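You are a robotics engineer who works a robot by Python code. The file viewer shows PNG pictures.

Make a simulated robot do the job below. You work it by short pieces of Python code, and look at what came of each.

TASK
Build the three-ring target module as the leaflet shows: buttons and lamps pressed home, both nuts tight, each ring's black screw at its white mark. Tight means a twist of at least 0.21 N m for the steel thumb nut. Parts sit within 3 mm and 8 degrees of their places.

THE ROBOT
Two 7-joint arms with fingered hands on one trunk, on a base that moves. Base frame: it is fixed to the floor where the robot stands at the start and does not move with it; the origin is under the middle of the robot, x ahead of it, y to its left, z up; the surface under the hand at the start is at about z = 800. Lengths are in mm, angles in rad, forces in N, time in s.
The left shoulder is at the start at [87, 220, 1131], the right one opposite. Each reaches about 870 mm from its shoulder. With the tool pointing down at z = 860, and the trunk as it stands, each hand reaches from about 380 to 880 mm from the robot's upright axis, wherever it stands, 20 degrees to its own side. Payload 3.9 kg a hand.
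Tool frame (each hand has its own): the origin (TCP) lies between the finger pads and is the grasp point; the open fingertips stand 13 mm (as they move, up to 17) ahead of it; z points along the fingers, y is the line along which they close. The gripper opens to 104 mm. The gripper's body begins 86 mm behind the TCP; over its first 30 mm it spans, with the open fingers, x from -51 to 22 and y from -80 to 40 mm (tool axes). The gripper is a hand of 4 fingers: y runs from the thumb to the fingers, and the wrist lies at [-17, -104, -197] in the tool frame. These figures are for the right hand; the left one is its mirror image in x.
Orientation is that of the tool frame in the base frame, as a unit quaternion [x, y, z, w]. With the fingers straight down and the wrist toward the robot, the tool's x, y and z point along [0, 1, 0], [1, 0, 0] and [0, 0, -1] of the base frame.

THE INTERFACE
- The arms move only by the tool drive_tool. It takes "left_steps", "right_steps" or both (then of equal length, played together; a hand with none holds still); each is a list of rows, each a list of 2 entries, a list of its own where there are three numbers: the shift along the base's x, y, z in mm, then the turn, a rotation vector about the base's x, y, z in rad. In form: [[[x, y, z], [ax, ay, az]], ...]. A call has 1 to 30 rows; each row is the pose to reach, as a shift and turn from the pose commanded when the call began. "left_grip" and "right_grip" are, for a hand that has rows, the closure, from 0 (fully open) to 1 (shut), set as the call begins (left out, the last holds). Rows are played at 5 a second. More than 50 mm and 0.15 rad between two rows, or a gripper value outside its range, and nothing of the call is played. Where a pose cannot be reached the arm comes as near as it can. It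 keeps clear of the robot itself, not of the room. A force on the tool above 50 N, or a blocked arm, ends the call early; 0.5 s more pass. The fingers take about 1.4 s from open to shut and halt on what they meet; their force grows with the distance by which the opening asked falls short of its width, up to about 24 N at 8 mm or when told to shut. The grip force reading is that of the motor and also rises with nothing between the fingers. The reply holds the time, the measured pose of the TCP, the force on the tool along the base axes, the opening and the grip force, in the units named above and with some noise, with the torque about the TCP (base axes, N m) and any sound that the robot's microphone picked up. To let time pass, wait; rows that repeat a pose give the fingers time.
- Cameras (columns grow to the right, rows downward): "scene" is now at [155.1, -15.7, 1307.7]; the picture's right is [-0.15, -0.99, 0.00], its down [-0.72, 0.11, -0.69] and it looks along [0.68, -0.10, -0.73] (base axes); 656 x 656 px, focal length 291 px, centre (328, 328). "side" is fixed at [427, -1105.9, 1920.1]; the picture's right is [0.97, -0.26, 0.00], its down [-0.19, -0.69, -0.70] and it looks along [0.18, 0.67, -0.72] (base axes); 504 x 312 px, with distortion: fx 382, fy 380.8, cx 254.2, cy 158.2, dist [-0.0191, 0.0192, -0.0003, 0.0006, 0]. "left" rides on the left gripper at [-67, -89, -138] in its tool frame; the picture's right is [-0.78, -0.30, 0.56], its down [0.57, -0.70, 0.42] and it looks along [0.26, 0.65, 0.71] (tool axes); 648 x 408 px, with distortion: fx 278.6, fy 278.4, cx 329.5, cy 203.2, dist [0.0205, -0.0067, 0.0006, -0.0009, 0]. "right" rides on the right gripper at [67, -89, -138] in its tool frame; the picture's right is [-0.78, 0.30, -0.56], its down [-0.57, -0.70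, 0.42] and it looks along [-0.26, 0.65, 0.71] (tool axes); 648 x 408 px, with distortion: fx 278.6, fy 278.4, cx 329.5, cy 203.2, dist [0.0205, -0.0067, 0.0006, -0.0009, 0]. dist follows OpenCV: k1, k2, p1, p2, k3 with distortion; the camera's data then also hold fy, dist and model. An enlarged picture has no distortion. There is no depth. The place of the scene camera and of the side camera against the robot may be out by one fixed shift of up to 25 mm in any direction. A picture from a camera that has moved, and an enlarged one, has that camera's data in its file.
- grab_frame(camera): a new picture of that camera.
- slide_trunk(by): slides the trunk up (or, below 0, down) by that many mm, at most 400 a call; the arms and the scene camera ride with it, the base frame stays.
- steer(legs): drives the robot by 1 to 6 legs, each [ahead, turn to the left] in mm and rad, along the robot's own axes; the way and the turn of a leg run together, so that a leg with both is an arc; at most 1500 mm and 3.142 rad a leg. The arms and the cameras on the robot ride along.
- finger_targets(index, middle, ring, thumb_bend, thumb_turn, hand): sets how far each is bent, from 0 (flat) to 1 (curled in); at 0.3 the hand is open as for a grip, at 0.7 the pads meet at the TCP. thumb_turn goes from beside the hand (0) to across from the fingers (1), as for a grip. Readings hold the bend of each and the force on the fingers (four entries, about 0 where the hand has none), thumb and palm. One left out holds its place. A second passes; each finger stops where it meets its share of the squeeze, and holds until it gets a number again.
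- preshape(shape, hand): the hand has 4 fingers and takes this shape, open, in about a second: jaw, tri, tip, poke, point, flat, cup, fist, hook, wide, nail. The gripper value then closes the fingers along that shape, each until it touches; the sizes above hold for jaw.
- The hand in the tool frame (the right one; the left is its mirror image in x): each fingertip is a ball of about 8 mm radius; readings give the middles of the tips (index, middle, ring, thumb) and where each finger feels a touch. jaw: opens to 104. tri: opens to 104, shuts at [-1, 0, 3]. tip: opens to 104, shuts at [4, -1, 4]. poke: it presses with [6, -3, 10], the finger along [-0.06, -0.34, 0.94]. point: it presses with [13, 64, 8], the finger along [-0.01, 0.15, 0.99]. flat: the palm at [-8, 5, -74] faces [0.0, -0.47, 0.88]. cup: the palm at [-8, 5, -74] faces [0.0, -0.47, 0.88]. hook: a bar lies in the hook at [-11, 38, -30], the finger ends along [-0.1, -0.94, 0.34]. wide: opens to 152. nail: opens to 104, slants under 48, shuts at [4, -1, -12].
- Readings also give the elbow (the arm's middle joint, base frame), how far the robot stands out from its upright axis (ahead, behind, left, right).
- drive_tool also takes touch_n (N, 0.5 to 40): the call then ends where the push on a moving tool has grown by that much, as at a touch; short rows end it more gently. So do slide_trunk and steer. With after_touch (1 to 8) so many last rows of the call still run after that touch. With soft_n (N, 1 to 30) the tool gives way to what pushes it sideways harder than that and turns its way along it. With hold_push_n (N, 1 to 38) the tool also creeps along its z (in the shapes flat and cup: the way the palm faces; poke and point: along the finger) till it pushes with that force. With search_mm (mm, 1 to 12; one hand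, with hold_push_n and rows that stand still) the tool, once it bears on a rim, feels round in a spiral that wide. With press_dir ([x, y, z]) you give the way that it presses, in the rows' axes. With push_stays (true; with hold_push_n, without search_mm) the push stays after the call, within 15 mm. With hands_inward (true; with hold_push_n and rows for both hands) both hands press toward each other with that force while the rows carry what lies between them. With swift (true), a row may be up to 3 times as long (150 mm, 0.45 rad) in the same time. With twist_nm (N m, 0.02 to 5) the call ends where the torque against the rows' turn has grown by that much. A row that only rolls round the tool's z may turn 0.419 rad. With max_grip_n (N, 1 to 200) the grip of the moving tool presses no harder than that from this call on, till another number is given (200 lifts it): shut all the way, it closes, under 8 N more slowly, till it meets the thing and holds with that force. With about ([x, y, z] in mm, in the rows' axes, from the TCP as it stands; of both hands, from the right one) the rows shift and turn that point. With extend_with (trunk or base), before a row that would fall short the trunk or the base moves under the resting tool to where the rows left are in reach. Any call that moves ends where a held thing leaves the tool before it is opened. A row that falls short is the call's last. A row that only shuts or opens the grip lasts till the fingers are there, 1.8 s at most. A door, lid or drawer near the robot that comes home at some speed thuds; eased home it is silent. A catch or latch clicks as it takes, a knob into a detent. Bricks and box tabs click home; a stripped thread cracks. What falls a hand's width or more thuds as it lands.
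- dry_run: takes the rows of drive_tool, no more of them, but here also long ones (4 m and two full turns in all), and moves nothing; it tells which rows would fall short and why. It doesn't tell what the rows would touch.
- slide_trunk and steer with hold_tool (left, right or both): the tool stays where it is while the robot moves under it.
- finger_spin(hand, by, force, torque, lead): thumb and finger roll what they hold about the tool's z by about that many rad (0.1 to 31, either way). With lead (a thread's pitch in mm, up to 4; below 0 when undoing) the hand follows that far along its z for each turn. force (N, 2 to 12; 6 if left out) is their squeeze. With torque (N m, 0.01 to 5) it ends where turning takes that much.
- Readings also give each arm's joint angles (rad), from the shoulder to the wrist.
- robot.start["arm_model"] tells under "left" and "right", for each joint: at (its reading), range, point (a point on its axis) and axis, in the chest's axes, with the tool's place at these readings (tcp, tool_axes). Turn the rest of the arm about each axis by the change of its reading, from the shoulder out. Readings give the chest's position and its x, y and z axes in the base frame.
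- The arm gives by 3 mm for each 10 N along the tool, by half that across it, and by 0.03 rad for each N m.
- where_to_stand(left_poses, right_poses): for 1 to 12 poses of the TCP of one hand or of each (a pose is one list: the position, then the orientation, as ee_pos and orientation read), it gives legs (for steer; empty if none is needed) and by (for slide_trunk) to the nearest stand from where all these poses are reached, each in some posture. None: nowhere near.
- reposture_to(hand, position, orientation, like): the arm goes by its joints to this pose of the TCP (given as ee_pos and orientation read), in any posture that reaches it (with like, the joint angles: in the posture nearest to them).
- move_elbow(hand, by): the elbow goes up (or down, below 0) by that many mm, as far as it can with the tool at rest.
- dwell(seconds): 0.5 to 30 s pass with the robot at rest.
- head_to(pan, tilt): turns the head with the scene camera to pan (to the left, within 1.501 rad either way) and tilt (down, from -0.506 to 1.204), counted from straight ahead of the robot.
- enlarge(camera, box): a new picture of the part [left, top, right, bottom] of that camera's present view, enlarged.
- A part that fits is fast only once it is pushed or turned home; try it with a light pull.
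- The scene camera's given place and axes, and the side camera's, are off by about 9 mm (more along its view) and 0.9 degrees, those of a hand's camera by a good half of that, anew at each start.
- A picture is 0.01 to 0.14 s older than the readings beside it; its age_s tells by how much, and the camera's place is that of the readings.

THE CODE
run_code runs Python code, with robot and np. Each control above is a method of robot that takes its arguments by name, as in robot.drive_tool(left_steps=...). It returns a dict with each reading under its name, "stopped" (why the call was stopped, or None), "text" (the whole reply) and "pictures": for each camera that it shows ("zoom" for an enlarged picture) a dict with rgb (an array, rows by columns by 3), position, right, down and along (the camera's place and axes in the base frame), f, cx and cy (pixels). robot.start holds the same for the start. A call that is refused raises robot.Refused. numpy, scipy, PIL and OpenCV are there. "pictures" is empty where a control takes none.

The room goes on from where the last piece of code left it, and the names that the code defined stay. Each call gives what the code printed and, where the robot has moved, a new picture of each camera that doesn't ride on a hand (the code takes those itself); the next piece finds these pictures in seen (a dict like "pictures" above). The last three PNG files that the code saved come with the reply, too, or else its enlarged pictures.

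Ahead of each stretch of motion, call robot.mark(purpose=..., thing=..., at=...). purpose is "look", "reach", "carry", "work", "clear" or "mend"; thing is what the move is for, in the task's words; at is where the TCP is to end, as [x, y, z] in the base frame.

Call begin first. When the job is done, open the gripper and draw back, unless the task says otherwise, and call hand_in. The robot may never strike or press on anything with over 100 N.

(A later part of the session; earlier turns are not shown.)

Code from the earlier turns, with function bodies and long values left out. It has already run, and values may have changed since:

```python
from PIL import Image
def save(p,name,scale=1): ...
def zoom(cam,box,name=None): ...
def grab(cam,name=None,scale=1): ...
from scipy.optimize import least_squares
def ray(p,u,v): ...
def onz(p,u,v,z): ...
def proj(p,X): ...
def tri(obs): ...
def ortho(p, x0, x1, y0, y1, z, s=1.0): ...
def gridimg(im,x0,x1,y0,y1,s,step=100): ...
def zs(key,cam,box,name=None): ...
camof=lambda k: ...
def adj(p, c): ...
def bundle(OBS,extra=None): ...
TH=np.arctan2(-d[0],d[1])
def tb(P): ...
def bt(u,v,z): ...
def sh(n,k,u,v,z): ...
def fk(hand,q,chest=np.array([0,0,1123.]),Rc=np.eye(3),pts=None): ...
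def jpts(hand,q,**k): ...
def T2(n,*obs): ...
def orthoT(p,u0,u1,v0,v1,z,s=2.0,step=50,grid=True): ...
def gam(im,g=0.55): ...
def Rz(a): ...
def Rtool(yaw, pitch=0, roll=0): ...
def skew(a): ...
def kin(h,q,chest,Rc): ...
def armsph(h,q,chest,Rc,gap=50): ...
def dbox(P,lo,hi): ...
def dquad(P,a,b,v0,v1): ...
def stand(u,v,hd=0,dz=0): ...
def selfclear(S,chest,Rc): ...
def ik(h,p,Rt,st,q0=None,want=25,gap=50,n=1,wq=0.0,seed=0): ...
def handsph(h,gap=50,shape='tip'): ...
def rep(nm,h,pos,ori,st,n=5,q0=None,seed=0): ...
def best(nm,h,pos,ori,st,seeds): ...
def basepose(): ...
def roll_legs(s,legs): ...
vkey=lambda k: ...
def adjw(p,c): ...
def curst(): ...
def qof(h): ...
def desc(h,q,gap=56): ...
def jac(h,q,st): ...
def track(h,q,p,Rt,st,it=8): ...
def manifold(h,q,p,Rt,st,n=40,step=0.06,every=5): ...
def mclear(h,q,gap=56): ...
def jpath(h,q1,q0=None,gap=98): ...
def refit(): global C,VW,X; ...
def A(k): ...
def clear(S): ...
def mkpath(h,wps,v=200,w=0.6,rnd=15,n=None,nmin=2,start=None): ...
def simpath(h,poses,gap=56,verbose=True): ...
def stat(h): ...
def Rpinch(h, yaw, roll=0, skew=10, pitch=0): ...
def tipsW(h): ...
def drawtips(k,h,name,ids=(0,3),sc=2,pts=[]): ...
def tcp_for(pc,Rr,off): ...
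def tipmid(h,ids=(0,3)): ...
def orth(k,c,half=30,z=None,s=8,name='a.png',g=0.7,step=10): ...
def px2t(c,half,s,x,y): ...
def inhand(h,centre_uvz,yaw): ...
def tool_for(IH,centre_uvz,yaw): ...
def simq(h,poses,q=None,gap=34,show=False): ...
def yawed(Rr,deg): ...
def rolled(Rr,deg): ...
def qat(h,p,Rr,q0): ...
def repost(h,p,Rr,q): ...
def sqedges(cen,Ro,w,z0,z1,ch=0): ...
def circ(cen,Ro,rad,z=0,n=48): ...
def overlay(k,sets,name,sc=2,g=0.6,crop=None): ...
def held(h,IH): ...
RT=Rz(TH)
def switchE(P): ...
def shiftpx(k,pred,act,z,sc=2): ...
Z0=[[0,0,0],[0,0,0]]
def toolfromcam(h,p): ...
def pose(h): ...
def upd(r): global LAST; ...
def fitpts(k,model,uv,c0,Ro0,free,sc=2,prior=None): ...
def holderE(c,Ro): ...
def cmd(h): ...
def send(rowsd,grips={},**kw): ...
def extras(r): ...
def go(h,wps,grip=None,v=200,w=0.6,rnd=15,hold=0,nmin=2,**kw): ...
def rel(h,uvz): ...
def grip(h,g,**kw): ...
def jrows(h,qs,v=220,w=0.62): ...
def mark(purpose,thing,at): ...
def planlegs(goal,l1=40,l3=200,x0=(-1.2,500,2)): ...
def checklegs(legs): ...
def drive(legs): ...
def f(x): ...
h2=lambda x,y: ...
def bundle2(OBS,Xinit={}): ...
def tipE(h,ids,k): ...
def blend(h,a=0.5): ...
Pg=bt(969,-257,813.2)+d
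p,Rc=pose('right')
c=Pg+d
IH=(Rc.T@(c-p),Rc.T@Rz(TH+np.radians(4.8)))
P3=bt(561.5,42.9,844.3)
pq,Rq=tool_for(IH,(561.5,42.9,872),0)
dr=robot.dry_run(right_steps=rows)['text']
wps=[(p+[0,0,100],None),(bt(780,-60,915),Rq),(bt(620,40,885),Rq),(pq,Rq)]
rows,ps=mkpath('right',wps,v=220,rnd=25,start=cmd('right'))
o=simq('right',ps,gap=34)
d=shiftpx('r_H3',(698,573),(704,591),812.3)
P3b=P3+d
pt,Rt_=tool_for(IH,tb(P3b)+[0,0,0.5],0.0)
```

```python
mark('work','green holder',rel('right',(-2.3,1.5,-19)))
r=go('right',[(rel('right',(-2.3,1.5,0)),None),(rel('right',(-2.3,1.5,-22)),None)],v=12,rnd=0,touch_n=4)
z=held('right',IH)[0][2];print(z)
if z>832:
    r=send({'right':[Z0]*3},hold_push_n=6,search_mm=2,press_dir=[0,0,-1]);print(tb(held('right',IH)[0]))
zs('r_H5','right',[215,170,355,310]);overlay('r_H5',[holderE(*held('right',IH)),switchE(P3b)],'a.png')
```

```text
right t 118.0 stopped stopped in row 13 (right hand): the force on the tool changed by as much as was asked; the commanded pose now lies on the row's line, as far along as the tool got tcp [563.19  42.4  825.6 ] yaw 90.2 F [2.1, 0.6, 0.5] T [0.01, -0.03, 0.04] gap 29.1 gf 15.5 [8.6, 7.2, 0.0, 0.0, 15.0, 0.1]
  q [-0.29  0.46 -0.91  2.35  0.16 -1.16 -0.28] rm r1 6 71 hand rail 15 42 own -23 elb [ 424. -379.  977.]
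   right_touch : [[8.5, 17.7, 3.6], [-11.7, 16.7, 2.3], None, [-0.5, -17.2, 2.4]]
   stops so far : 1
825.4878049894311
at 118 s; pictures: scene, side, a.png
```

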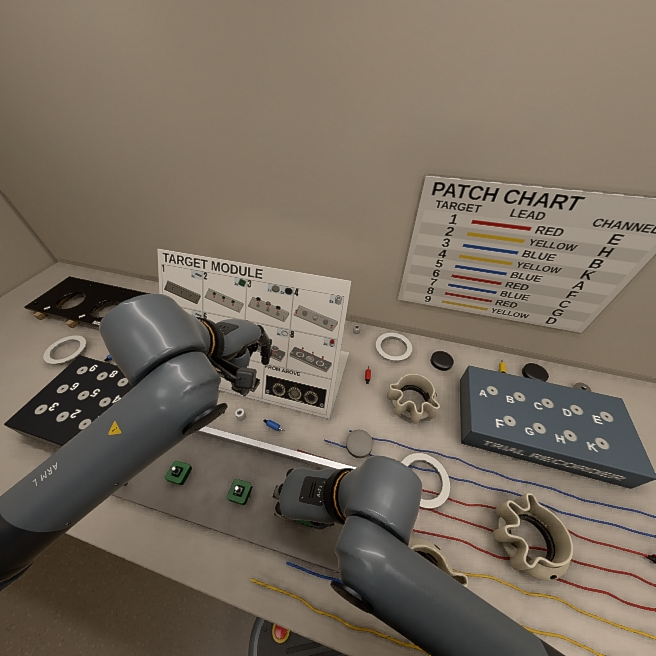

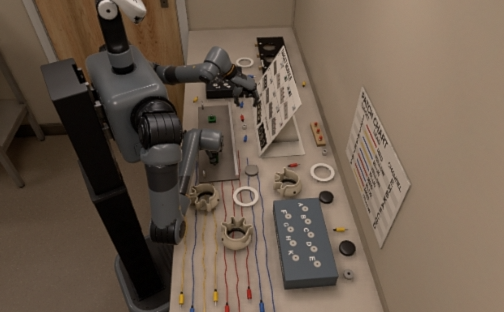

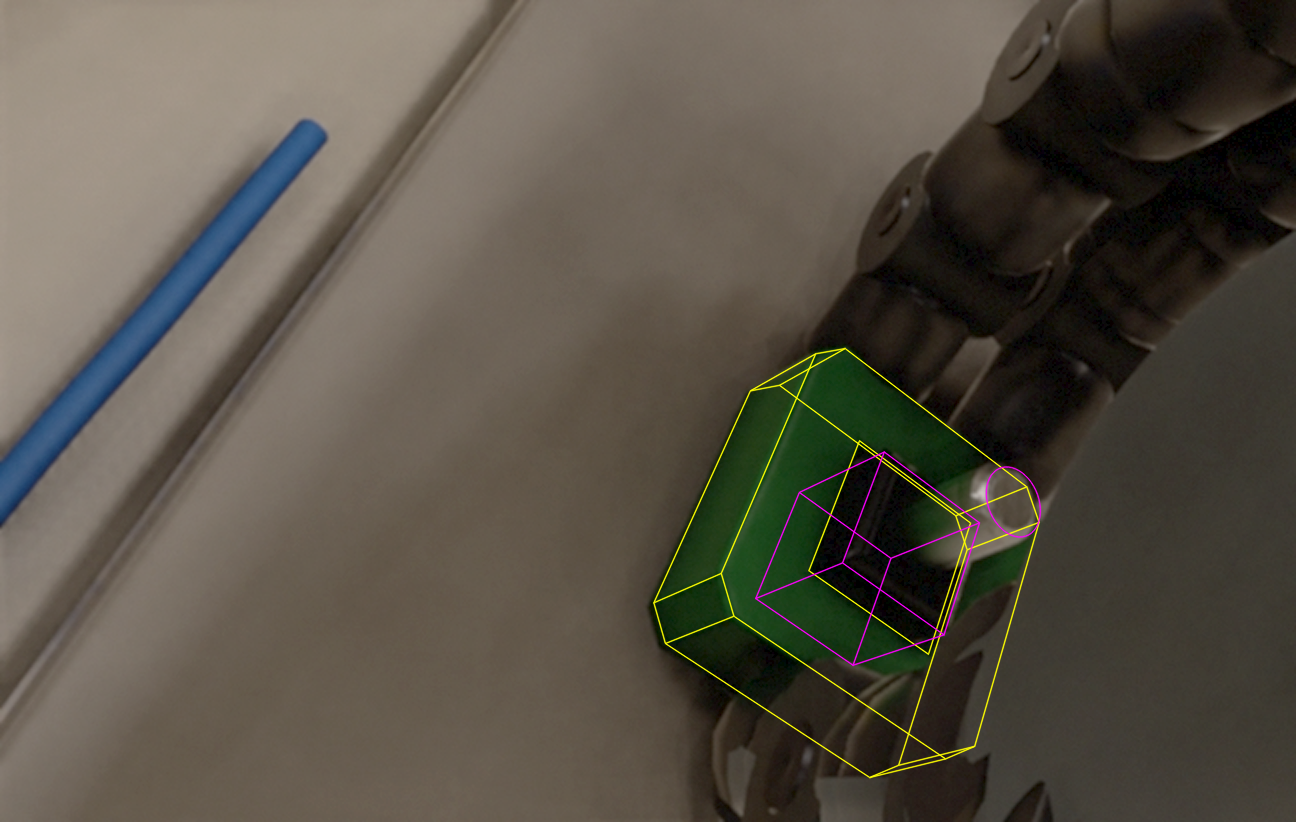

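```python
zs('sc_bk','scene',[500,340,610,450],'b.png')
ims=[orth('sc_B2',(704,-22,813.7),half=40,s=5,name=None),orth('sc_B3',(965,-185,812),half=40,s=5,name=None),orth('sd_7',(981,-402,812),half=40,s=5,name=None)]
ims2=[orth('sc_B',(704,-22,813.7),half=40,s=5,name=None),orth('r_B1',(965,-185,812),half=40,s=5,name=None),orth('sc_bk',(981,-402,812),half=40,s=5,name=None)]
Image.fromarray(np.vstack([np.hstack(ims),np.hstack(ims2)])).save('a.png')
```

```text
at 118 s; pictures: b.png, a.png
```

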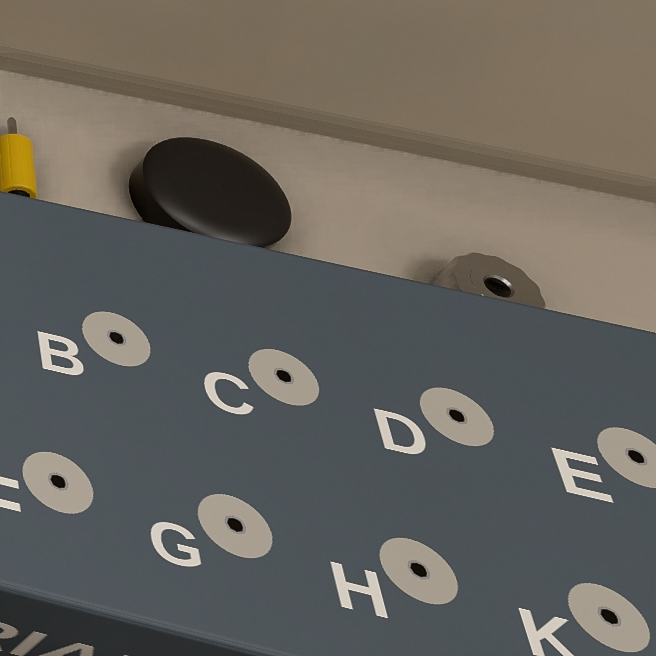

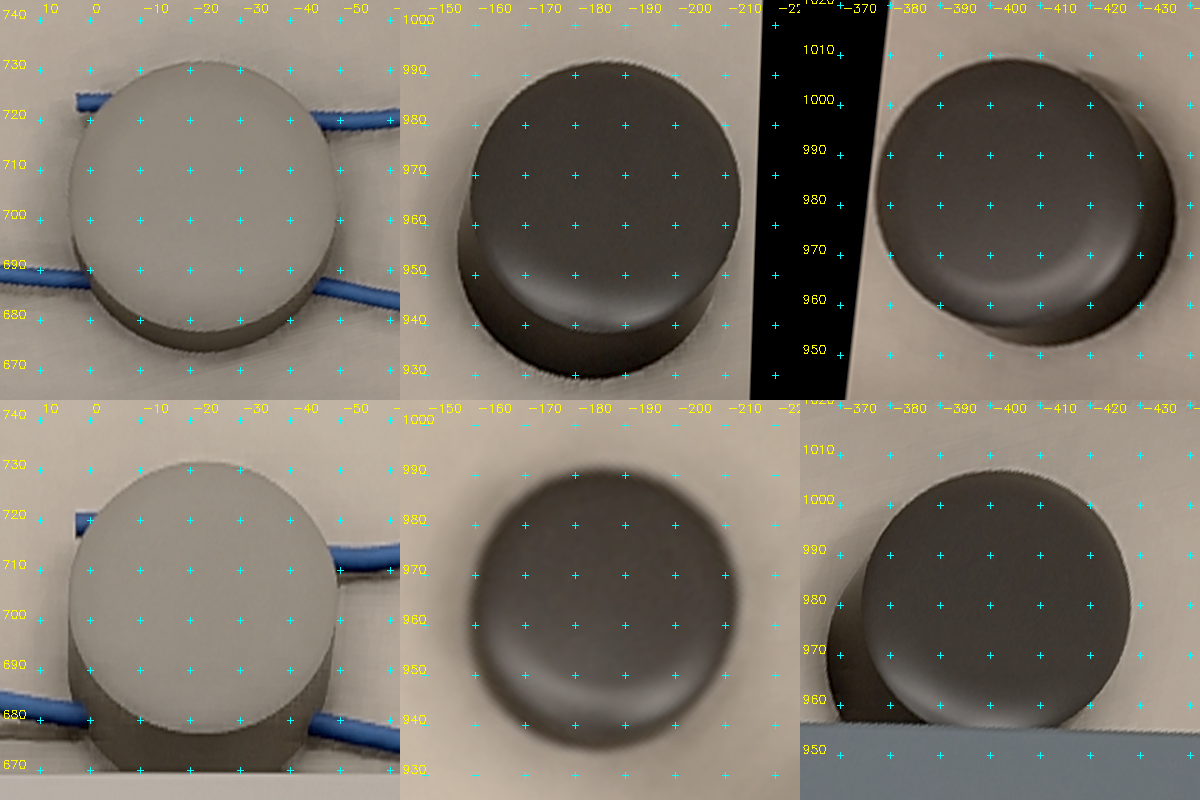

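```python
def plan2(wl,wr,dl=0,dr=0,v=220,rnd=25,gaps=(70,70),show=False):
    out={};PS={}
    for h,wp,dd in (('left',wl,dl),('right',wr,dr)):
        if wp is None: rows,ps=[Z0],[cmd(h)]
        elif isinstance(wp,dict): rows,ps=wp['rows'],wp['ps']
        else: rows,ps=mkpath(h,wp,v=v,rnd=rnd,start=cmd(h))
        out[h]=[Z0]*dd+rows;PS[h]=[cmd(h)]*dd+ps
    n=max(len(x) for x in out.values())+1
    for h in out: out[h]+=[out[h][-1]]*(n-len(out[h]));PS[h]+=[PS[h][-1]]*(n-len(PS[h]))
    q={h:qof(h) for h in out};dm=1e9
    for i in range(n):
        S={}
        for h,g in zip(('left','right'),gaps):
            q[h],e=track(h,q[h],*PS[h][i],curst(),4);S[h]=armsph(h,q[h],*curst(),g)[0]
        d=(np.linalg.norm(S['left'][:,None,:3]-S['right'][None,:,:3],axis=2)-S['left'][:,None,3]-S['right'][None,:,3]).min();dm=min(dm,d)
    res={h:simq(h,PS[h],gap=g,show=show) for h,g in zip(('left','right'),gaps)}
    print('rows',n,'arms apart',round(dm));[print(h,res[h]) for h in res]
    if wl is None: del out['left']
    if wr is None: del out['right']
    return out,dm,res
Rb1=Rtool(78,0,0);Rgr=Rtool(-45);offT=(0,-0.5,3.5)
mark('clear','green holder',rel('right',(0,0,60)))
r=grip('right',0.33)
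r=upd(robot.preshape(shape='tri',hand='left'));print(r['left_finger_gap'],r['left_fingertips'])
p,_=cmd('right')
wr=[(p+[0,0,55],None),(bt(640,30,900),None),(bt(800,-80,925),Rb1),(bt(960,-183,905),Rb1),(tcp_for(bt(965,-185.5,845),Rb1,offT),Rb1)]
wl=[(bt(700,20,920),Rgr),(tcp_for(bt(705,-22.5,845),Rgr,offT),Rgr)]
out,dm,res=plan2(wl,wr,dl=9)
print(robot.dry_run(left_steps=out['left'],right_steps=out['right'])['text'])
```

```text
right t 119.8 stopped None tcp [562.53  42.17 826.78] yaw 90.3 F [-0.1, -0.1, -1.5] T [-0.02, 0.0, 0.02] gap 68.8 gf 0.0 [0.0, 0.0, 0.0, 0.0, 0.0, 0.0]
  q [-0.29  0.46 -0.91  2.35  0.16 -1.16 -0.28] rm r1 6 72 hand rail 15 43 own -23 elb [ 424. -379.  977.]
  off cmd [-0.65 -0.23  1.19] [-0.04  0.1   0.1 ]
   right_mean force : [1.0, 0.19, 0.3]
   stops so far : 1
94.0 [[-12.4, 57.3, 3.5], [11.0, 55.7, 4.9], [29.6, -7.4, -54.4], [-0.7, -59.6, 0.9]]
rows 21 arms apart 97
left {'q': array([ 0.5 ,  0.42, -1.13,  1.97,  0.52, -1.1 ,  0.18]), 'emax': np.float64(0.0), 'clear': 11, 'own': 110, 'dq': np.float64(0.08)}
right {'q': array([ 0.29,  0.64,  0.04,  1.47,  1.14, -1.4 , -0.94]), 'emax': np.float64(0.0), 'clear': 26, 'own': -24, 'dq': np.float64(0.15)}
every row is in reach
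left fingertips at the last pose, as now bent (base frame): [[718.0, -185.0, 847.0], [737.0, -172.0, 846.0], [713.0, -107.0, 904.0], [657.0, -82.0, 849.0]]
right fingertips at the last pose, as now bent (base frame): [[931.0, -286.0, 844.0], [951.0, -294.0, 844.0], [951.0, -347.0, 902.0], [910.0, -371.0, 845.0]]
at 122 s; pictures: scene, side
```

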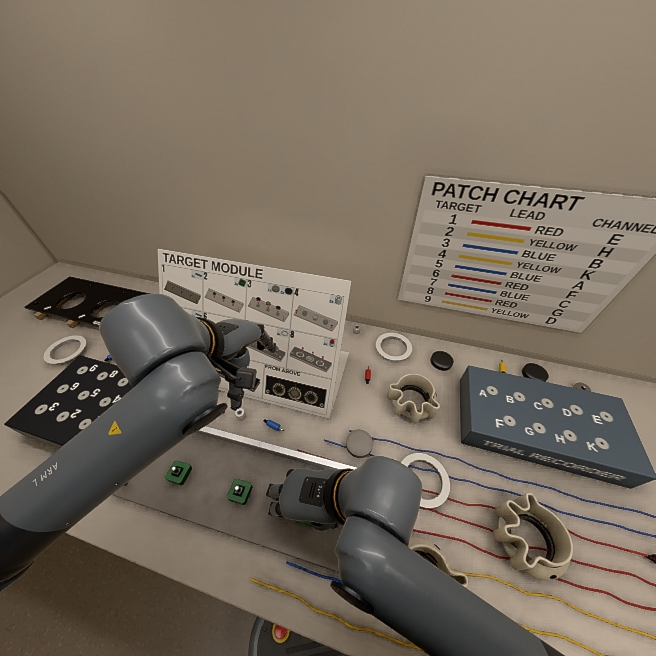

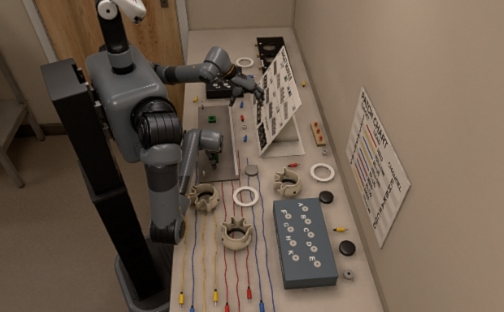

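```python
mark('reach','black button',bt(965,-185,814))
r=send(out,{'left':0.33})
def discE(c,rad,h,Ro=None):
    Ro=RT if Ro is None else Ro
    return [circ(c,Ro,rad,0),circ(c,Ro,rad,-h)]
zs('r_I1','right',[150,150,390,390]);zs('l_I1','left',[270,150,510,390])
overlay('r_I1',[discE(bt(965,-185.5,812),27,12),tipE('right',(0,1,3),'r_I1')],'a.png');overlay('l_I1',[discE(bt(705,-22.5,813),27,12),tipE('left',(0,1,3),'l_I1')],'b.png')
print(r['left_fingertips'],r['right_fingertips'])
```

```text
left t 126.8 stopped None tcp [702.92 -23.04 849.22] yaw -45.0 F [0.0, -0.5, -0.4] T [0.03, 0.01, 0.01] gap 70.1 gf 0.0 [0.1, 0.0, 0.1, 0.0, 0.1, 0.1]
  q [ 0.49  0.42 -1.13  1.98  0.52 -1.11  0.18] rm leaf 15 124 hand r3 13 19 own 108 elb [ 380.  292. 1005.]
  off cmd [-2.44 -0.19  0.72] [ 0.11 -0.05  0.05]
right t 126.8 stopped None tcp [ 964.31 -185.33  848.42] yaw 78.1 F [-0.2, 0.1, -0.9] T [0.01, 0.02, 0.02] gap 68.9 gf 0.1 [0.1, 0.1, 0.0, 0.1, 0.0, 0.0]
  q [ 0.29  0.64  0.03  1.47  1.15 -1.4  -0.94] ] arm wall 14 52 hand rec 10 28 own 175 elb [ 616. -364. 1028.]
  off cmd [-0.79 -0.32 -0.08] [-0.14 -0.04  0.06]
   stops so far : 1
[[-10.8, 41.5, 3.8], [11.3, 43.1, 3.5], [29.6, -7.4, -54.4], [0.6, -42.3, 2.8]] [[11.7, 43.2, 3.5], [-10.6, 42.2, 3.5], [-30.3, -7.9, -54.9], [0.2, -43.5, 2.8]]
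at 127 s; pictures: scene, side, a.png, b.png
```

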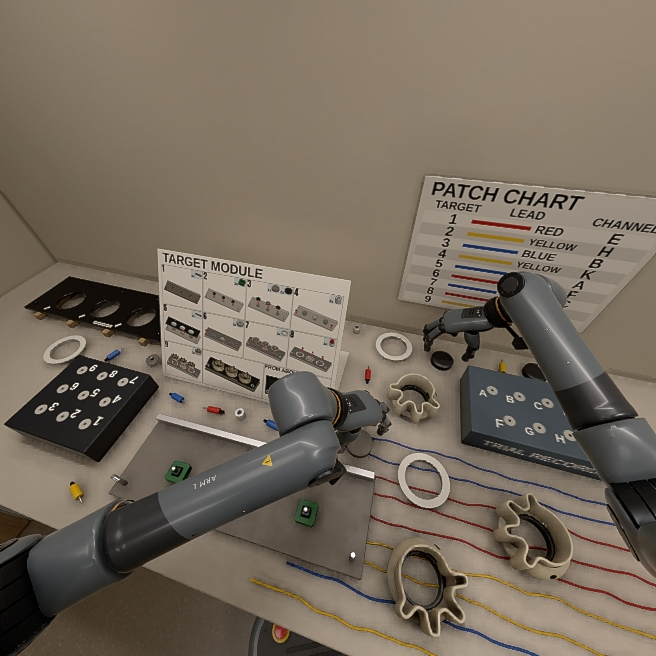

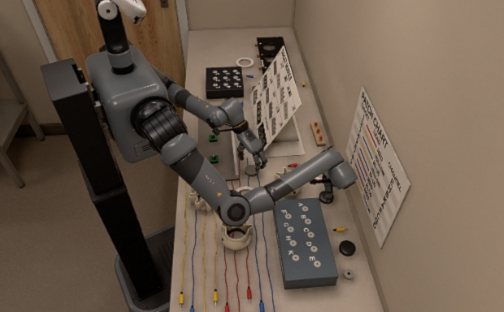

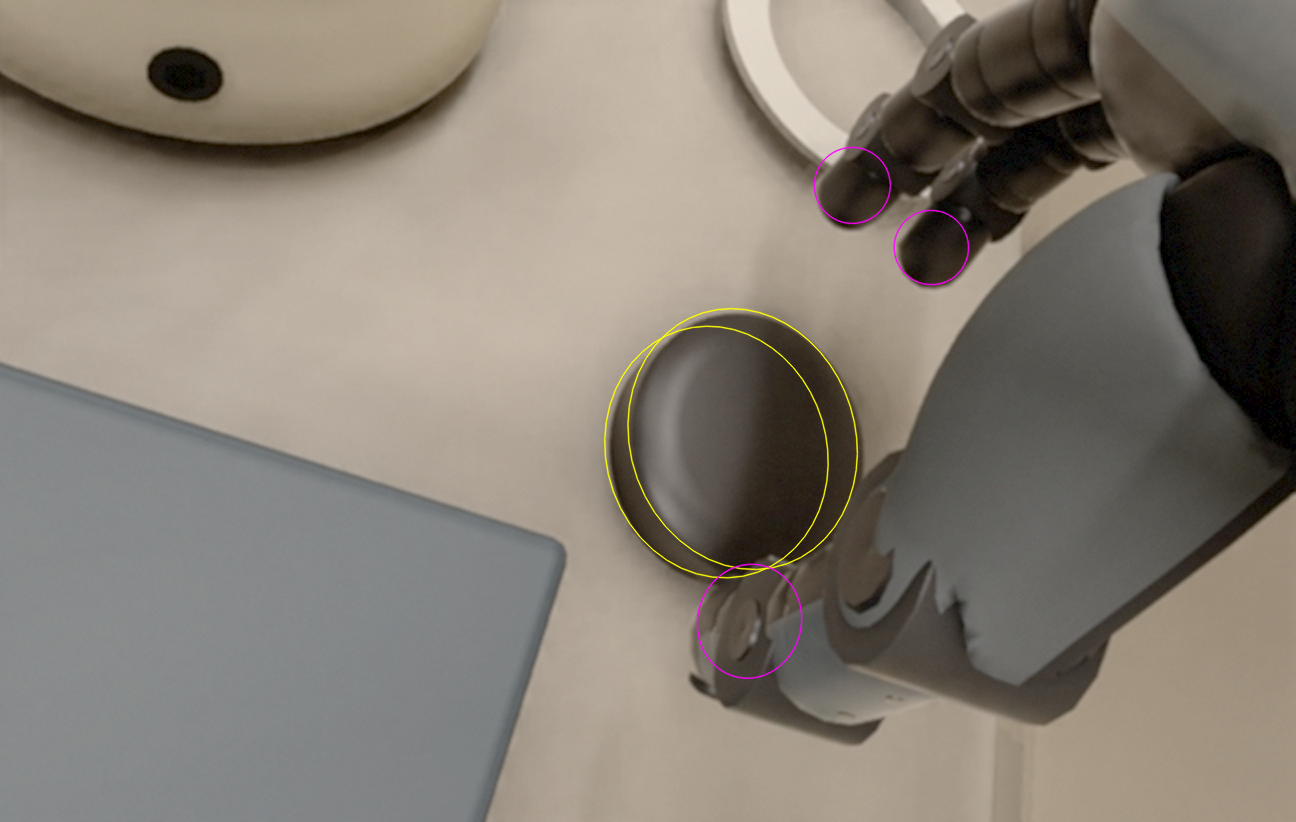

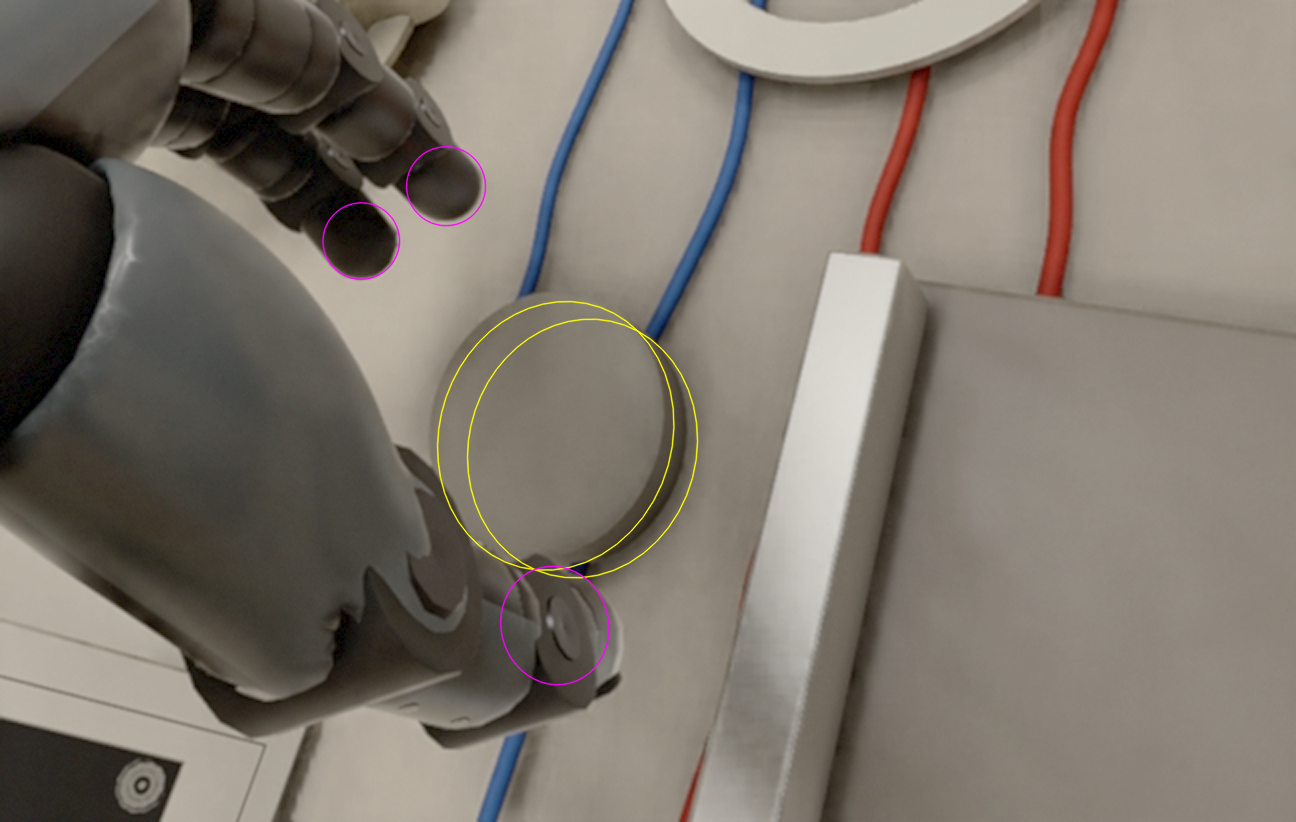

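```python
Pgr=bt(705,-22.5,813)+shiftpx('l_I1',(556,436),(548,430),813);Pb1=bt(965,-185.5,812)+shiftpx('r_I1',(742,438),(745,441),812);print(tb(Pgr),tb(Pb1))
blend('left');blend('right')
tl=tcp_for([*Pgr[:2],810.3],Rgr,offT);tr=tcp_for([*Pb1[:2],810.3],Rb1,offT)
out,dm,res=plan2([(tl+[0,0,20],Rgr),(tl,Rgr)],[(tr+[0,0,20],Rb1),(tr,Rb1)],v=25,rnd=3)
r=send(out,touch_n=3);print(tb(tipsW('left')),tb(tipsW('right')))
if max(tipmid('left',(0,1,3))[2],tipmid('right',(0,1,3))[2])<812.5:
    r=send({'left':[Z0],'right':[Z0]},{'left':1.0,'right':1.0},max_grip_n=200);print(r['left_fingertips'],r['right_fingertips'])
zs('r_I2','right',[190,150,370,330]);zs('l_I2','left',[290,150,470,330])
overlay('r_I2',[discE(Pb1,27,12),tipE('right',(0,1,3),'r_I2')],'a.png');overlay('l_I2',[discE(Pgr,27,12),tipE('left',(0,1,3),'l_I2')],'b.png')
```

```text
[707.18 -23.17 813.  ] [ 965.8  -185.89  812.  ]
rows 11 arms apart 215
left {'q': array([ 0.47,  0.4 , -1.16,  1.89,  0.49, -1.02,  0.15]), 'emax': np.float64(0.0), 'clear': 8, 'own': 107, 'dq': np.float64(0.01)}
right {'q': array([ 0.29,  0.62,  0.01,  1.38,  1.14, -1.34, -1.01]), 'emax': np.float64(0.0), 'clear': 23, 'own': 170, 'dq': np.float64(0.01)}
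left t 129.3 stopped None tcp [709.99 -25.78 814.43] yaw -44.9 F [-0.8, 0.0, 0.4] T [-0.02, -0.02, 0.01] gap 70.1 gf 0.1 [0.0, 0.0, 0.1, 0.0, 0.1, 0.1]
  q [ 0.48  0.39 -1.16  1.88  0.49 -1.02  0.15] rm rail 15 94 hand r3 12 8 own 107 elb [ 378.  283. 1000.]
  off cmd [ 2.46 -2.26  0.63] [ 0.07 -0.04  0.06]
right t 129.3 stopped None tcp [ 966.12 -182.81  814.3 ] yaw 78.1 F [0.6, 0.6, -0.2] T [-0.02, 0.02, -0.02] gap 68.9 gf 0.0 [0.0, 0.1, 0.0, 0.0, 0.0, 0.1]
  q [ 0.29  0.62  0.01  1.38  1.14 -1.33 -1.01] ] arm wall 14 52 hand rec 9 25 own 170 elb [ 615. -356. 1023.]
  off cmd [0.21 2.59 0.5 ] [-0.06 -0.04  0.09]
   stops so far : 1
[[731.74 -62.73 810.59]
 [748.49 -48.22 810.92]
 [725.64   0.33 868.87]
 [680.48   4.53 811.65]] [[ 963.6  -138.13  810.75]
 [ 985.21 -143.71  810.78]
 [ 994.09 -196.74  869.23]
 [ 956.95 -225.34  811.53]]
left t 131.4 stopped None tcp [709.97 -25.64 814.32] yaw -44.9 F [0.0, -0.3, 0.3] T [0.01, -0.03, -0.02] gap 43.6 gf 23.9 [11.4, 12.3, 0.0, 0.0, 23.0, 0.1]
  q [ 0.48  0.39 -1.16  1.88  0.49 -1.02  0.15] rm rail 15 94 hand r3 12 8 own 107 elb [ 378.  283. 1000.]
  off cmd [ 2.44 -2.12  0.52] [ 0.07 -0.03  0.08]
right t 131.4 stopped None tcp [ 966.16 -182.86  814.65] yaw 78.1 F [1.2, -0.3, 0.8] T [0.0, 0.03, 0.01] gap 42.8 gf 23.9 [11.2, 12.1, 0.0, 0.1, 23.4, 0.1]
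  q [ 0.29  0.62  0.    1.38  1.14 -1.34 -1.01] ] arm wall 14 52 hand rec 9 24 own 170 elb [ 615. -356. 1023.]
  off cmd [0.25 2.54 0.85] [-0.12 -0.04  0.07]
   left_touch : [[-8.3, 26.4, 4.2], [9.2, 26.6, 3.4], None, [1.6, -25.7, 3.4]]
   right_touch : [[7.4, 26.0, 3.7], [-9.9, 26.3, 5.8], None, [0.1, -25.9, 4.5]]
   stops so far : 1
[[-9.9, 30.0, 4.3], [11.0, 31.8, 4.4], [30.1, -6.9, -60.5], [-0.1, -32.0, 3.1]] [[9.8, 31.4, 4.3], [-11.4, 30.6, 4.9], [-29.6, -6.7, -61.6], [0.8, -31.9, 2.9]]
at 131 s; pictures: scene, side, a.png, b.png
```

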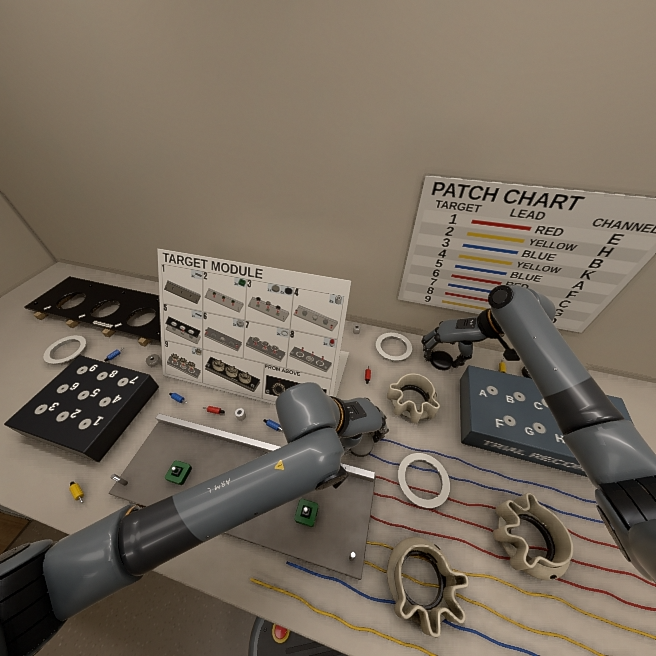

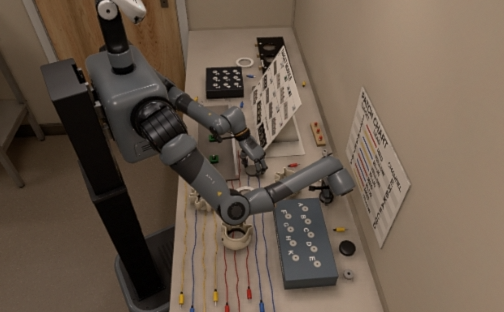

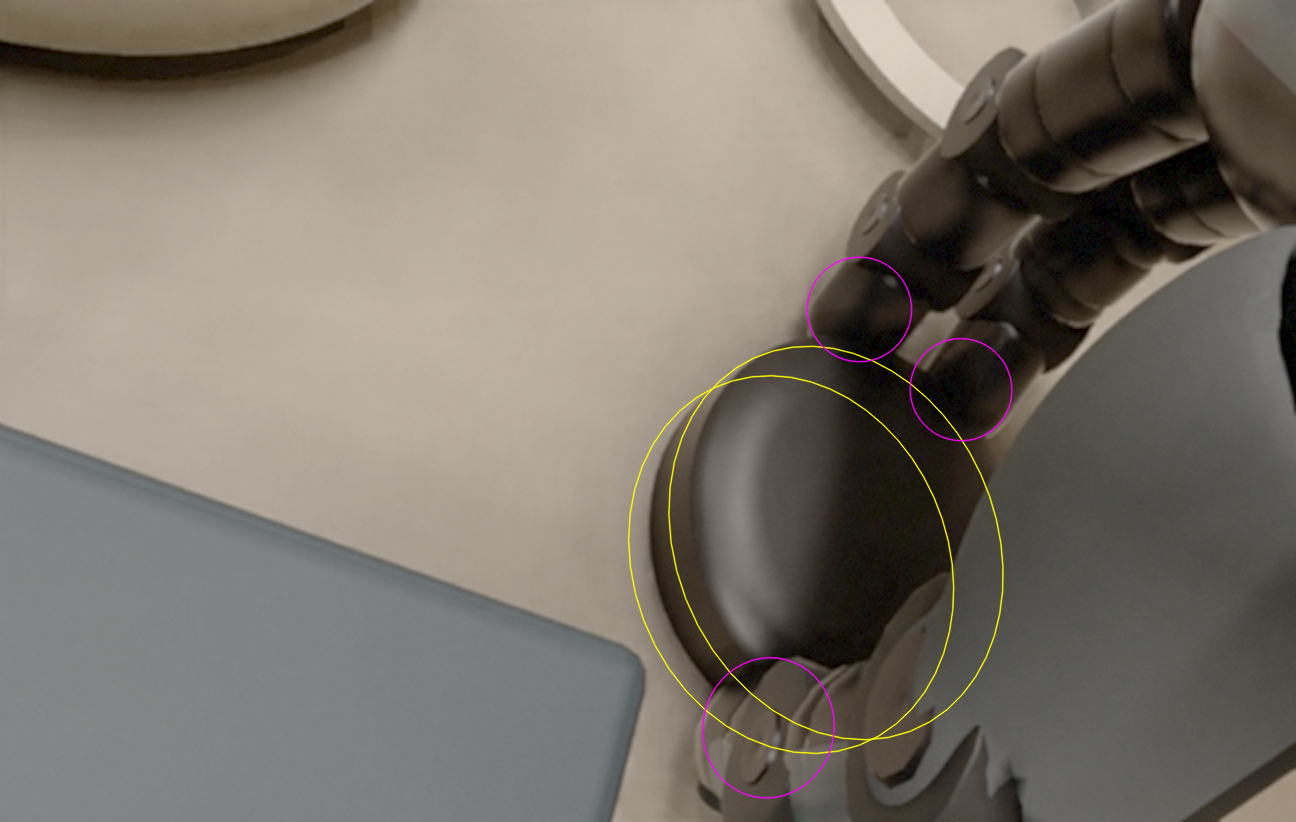

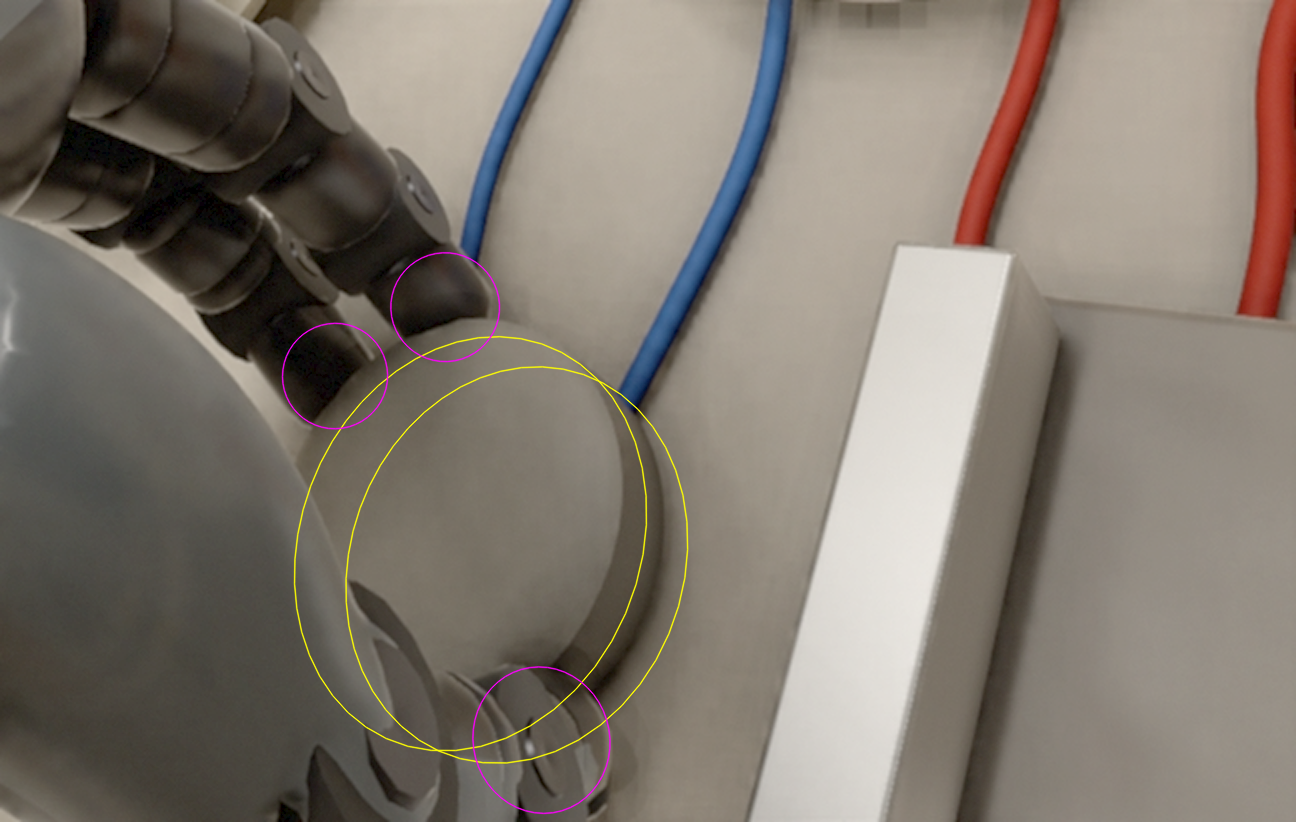

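```python
def fitcirc(k,pts,z,rad=None,sc=2):
    P=np.array([onz(A(k),(x+.5)/sc-.5,(y+.5)/sc-.5,z) for x,y in pts])[:,:2]
    f=lambda x:np.linalg.norm(P-x[:2],axis=1)-(rad or x[2])
    c0=P.mean(0);A_=np.c_[2*P,np.ones(len(P))];sol=np.linalg.lstsq(A_,(P**2).sum(1),rcond=None)[0];r0=np.sqrt(sol[2]+sol[0]**2+sol[1]**2)
    s=least_squares(f,np.r_[sol[:2],r0] if rad is None else sol[:2]);print('circle',tb(np.r_[s.x[:2],z]),'free r %.1f'%r0,'rms %.2f'%np.sqrt(np.mean(s.fun**2)));return np.r_[s.x[:2],z]
cg=fitcirc('l_I2',[(485,319),(560,340),(600,380),(620,450),(621,520),(600,600),(570,645),(390,343),(320,415),(300,460)],812.5,27)
cb=fitcirc('r_I2',[(651,520),(656,580),(680,640),(712,684),(660,460)],800,27)
cb2=fitcirc('r_I2',[(800,338),(750,358),(715,392),(900,360),(940,390),(985,445)],812,27)
p,Rc=pose('left');IHl=(Rc.T@(cg-p),Rc.T@RT);print(IHl[0])
p,Rc=pose('right');print(Rc.T@(cb+[0,0,12]-p),Rc.T@(cb2-p));IHr=(Rc.T@((cb+[0,0,12]+cb2)/2-p),Rc.T@RT)
def tool_round(IH,uvz,Rr): return bt(*uvz)-Rr@IH[0]
Rl=Rtool(-65);pl=tool_round(IHl,(562.5,167,897),Rl)
out,dm,res=plan2([(cmd('left')[0]+[0,0,75],None),(pl,Rl)],[(cmd('right')[0]+[0,0,100],None),(bt(880,-140,925),None)],gaps=(54,54))
```

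```text
circle [711.3 -25.8 812.5] free r 27.3 rms 0.38
circle [ 968.41 -183.56  800.  ] free r 27.9 rms 0.11
circle [ 967.86 -183.35  812.  ] free r 27.9 rms 0.22
[0.83 1.05 1.82]
[-2.35 -0.21  2.65] [-1.76 -0.13  2.65]
rows 11 arms apart 217
left {'q': array([ 0.21,  1.27, -0.68,  2.48,  1.33, -0.95, -0.53]), 'emax': np.float64(0.0), 'clear': 12, 'own': 108, 'dq': np.float64(0.15)}
right {'q': array([ 0.11,  0.63,  0.06,  1.98,  1.11, -1.51, -0.61]), 'emax': np.float64(0.0), 'clear': 25, 'own': 172, 'dq': np.float64(0.14)}
at 131 s; pictures: none, as the robot has not moved
```

```python
Rl=Rtool(-82);pl=tool_round(IHl,(562.5,167,895),Rl)
out,dm,res=plan2([(cmd('left')[0]+[0,0,70],None),(pl,Rl)],[(cmd('right')[0]+[0,0,100],None),(bt(880,-140,925),None)],gaps=(54,54))
mark('carry','grey button',bt(562,167,850))
r=send(out)
zs('l_J1','left',[310,160,530,380]);P2=bt(562.8,167.7,844.5)
def seatedE(P): return holderE(P-[0,0,18.8],RT)+[circ(P,RT,3.5)]
overlay('l_J1',[discE(held('left',IHl)[0],27,12.5),seatedE(P2)],'a.png')
```

```text
rows 11 arms apart 217
left {'q': array([ 0.36,  1.22, -0.74,  2.39,  1.56, -1.09, -0.86]), 'emax': np.float64(0.0), 'clear': 12, 'own': 108, 'dq': np.float64(0.19)}
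right {'q': array([ 0.11,  0.63,  0.06,  1.98,  1.11, -1.51, -0.61]), 'emax': np.float64(0.0), 'clear': 25, 'own': 172, 'dq': np.float64(0.14)}
left t 134.0 stopped None tcp [561.25 167.3  898.93] yaw -82.2 F [0.3, -0.6, -0.2] T [-0.04, 0.0, 0.03] gap 42.9 gf 24.4 [11.6, 11.8, 0.1, 0.0, 22.5, 0.1]
  q [ 0.34  1.21 -0.72  2.39  1.55 -1.11 -0.86] rm rail 15 186 hand rail 17 102 own 166 elb [ 251.  429. 1138.]
  off cmd [-0.29 -0.62  2.11] [-0.16 -0.33 -0.21]
right t 134.0 stopped None tcp [ 879.45 -140.24  923.58] yaw 78.1 F [0.4, -0.4, -0.5] T [0.02, 0.0, -0.01] gap 42.5 gf 24.1 [11.2, 11.7, 0.0, 0.1, 23.1, 0.0]
  q [ 0.11  0.62  0.06  1.98  1.1  -1.52 -0.62] ] arm r2 3 92 hand r3 10 64 own 173 elb [ 572. -384. 1010.]
  off cmd [-0.55 -0.24 -1.42] [-0.11  0.06  0.05]
   left_touch : [[-7.7, 26.2, 3.5], [9.1, 26.3, 4.6], None, [0.2, -25.6, 3.4]]
   right_touch : [[6.9, 26.1, 3.8], [-9.4, 26.8, 5.1], None, [-0.3, -25.9, 2.7]]
   stops so far : 1
at 134 s; pictures: scene, side, a.png
```

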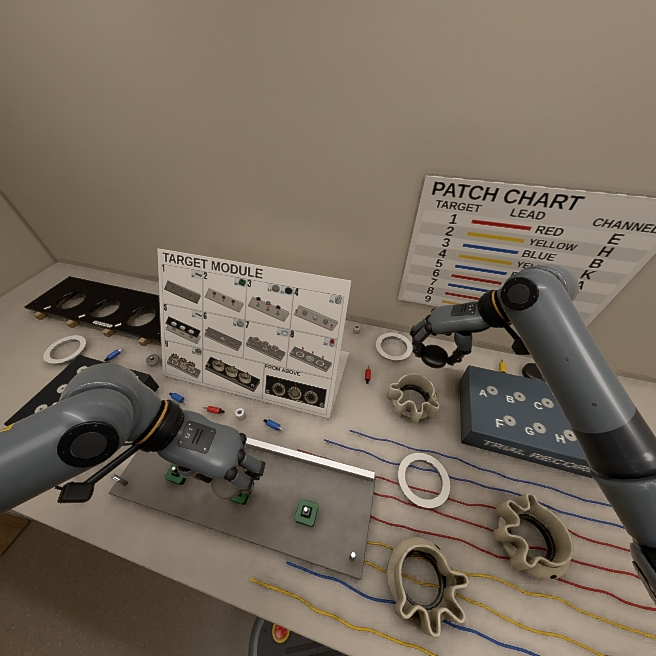

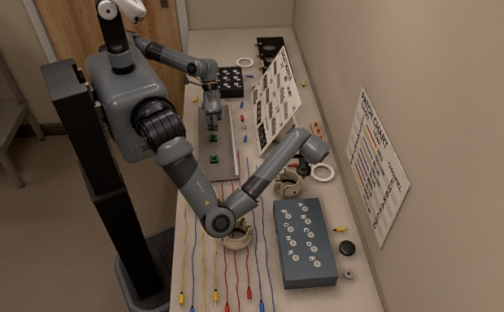

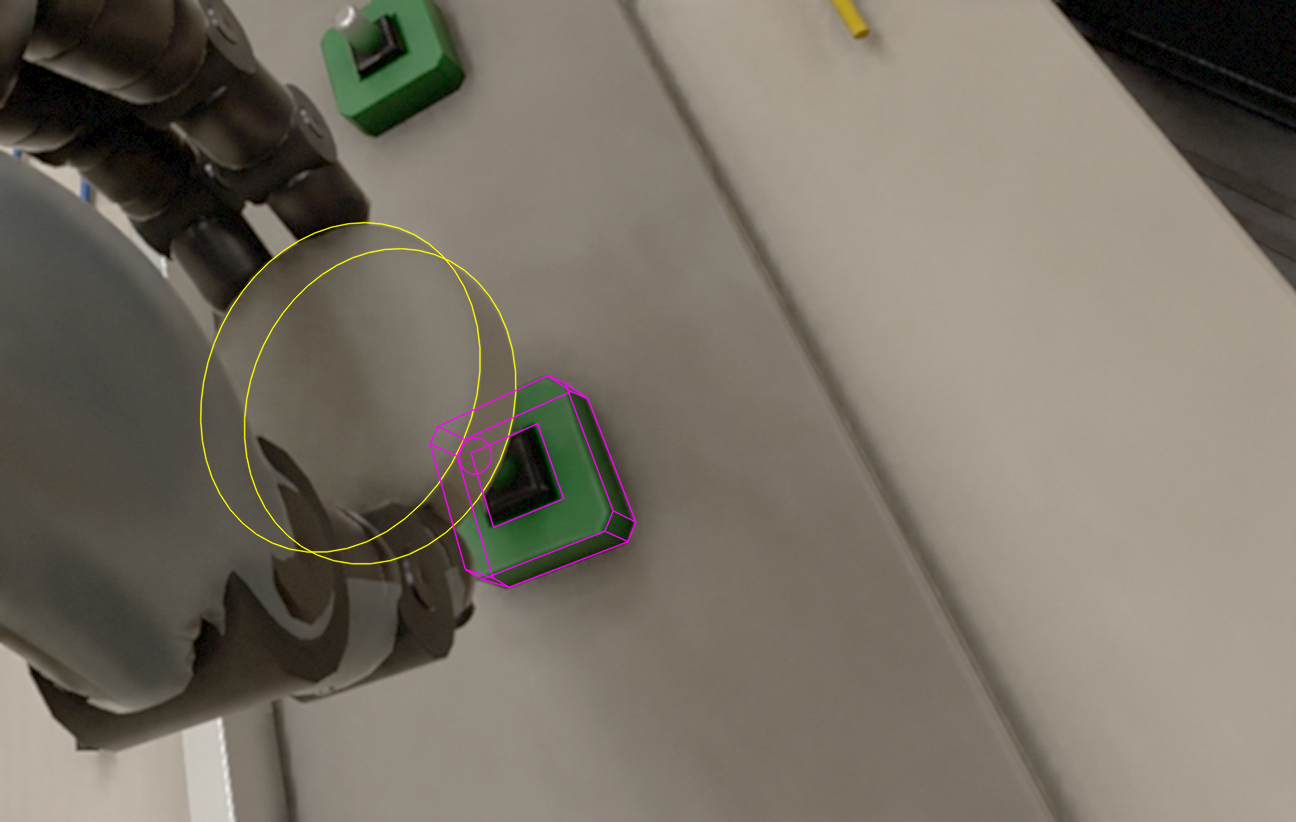

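```python
blend('left');pl=tool_round(IHl,(562.8,167.7,859.5),Rl)
r=go('left',[(pl+[0,0,12],Rl),(pl,Rl)],v=60,rnd=3,hold=1)
zs('l_J2','left',[330,170,490,330]);overlay('l_J2',[discE(held('left',IHl)[0],27,12.5),seatedE(P2)],'a.png');print(tb(held('left',IHl)[0]))
zs('sd_J2','side',[185,115,245,155]);overlay('sd_J2',[discE(held('left',IHl)[0],27,12.5),seatedE(P2)],'b.png')
```

```text
left t 135.7 stopped None tcp [560.68 168.3  860.79] yaw -82.2 F [0.2, 0.0, -0.3] T [0.0, -0.03, -0.01] gap 42.9 gf 24.4 [11.3, 12.4, 0.0, 0.0, 22.8, 0.0]
  q [ 0.32  1.16 -0.79  2.32  1.48 -1.07 -0.91] rm rail 15 150 hand rail 15 67 own 170 elb [ 251.  422. 1122.]
  off cmd [-1.16 -0.33 -0.53] [-0.11 -0.1  -0.24]
   left_touch : [[-8.4, 26.0, 4.6], [8.6, 25.7, 4.5], None, [-0.2, -25.7, 3.2]]
   right_touch : [[6.6, 26.1, 4.0], [-9.3, 26.4, 4.6], None, [-0.2, -26.2, 2.9]]
   stops so far : 1
[561.64 167.37 858.98]
at 136 s; pictures: scene, side, a.png, b.png
```

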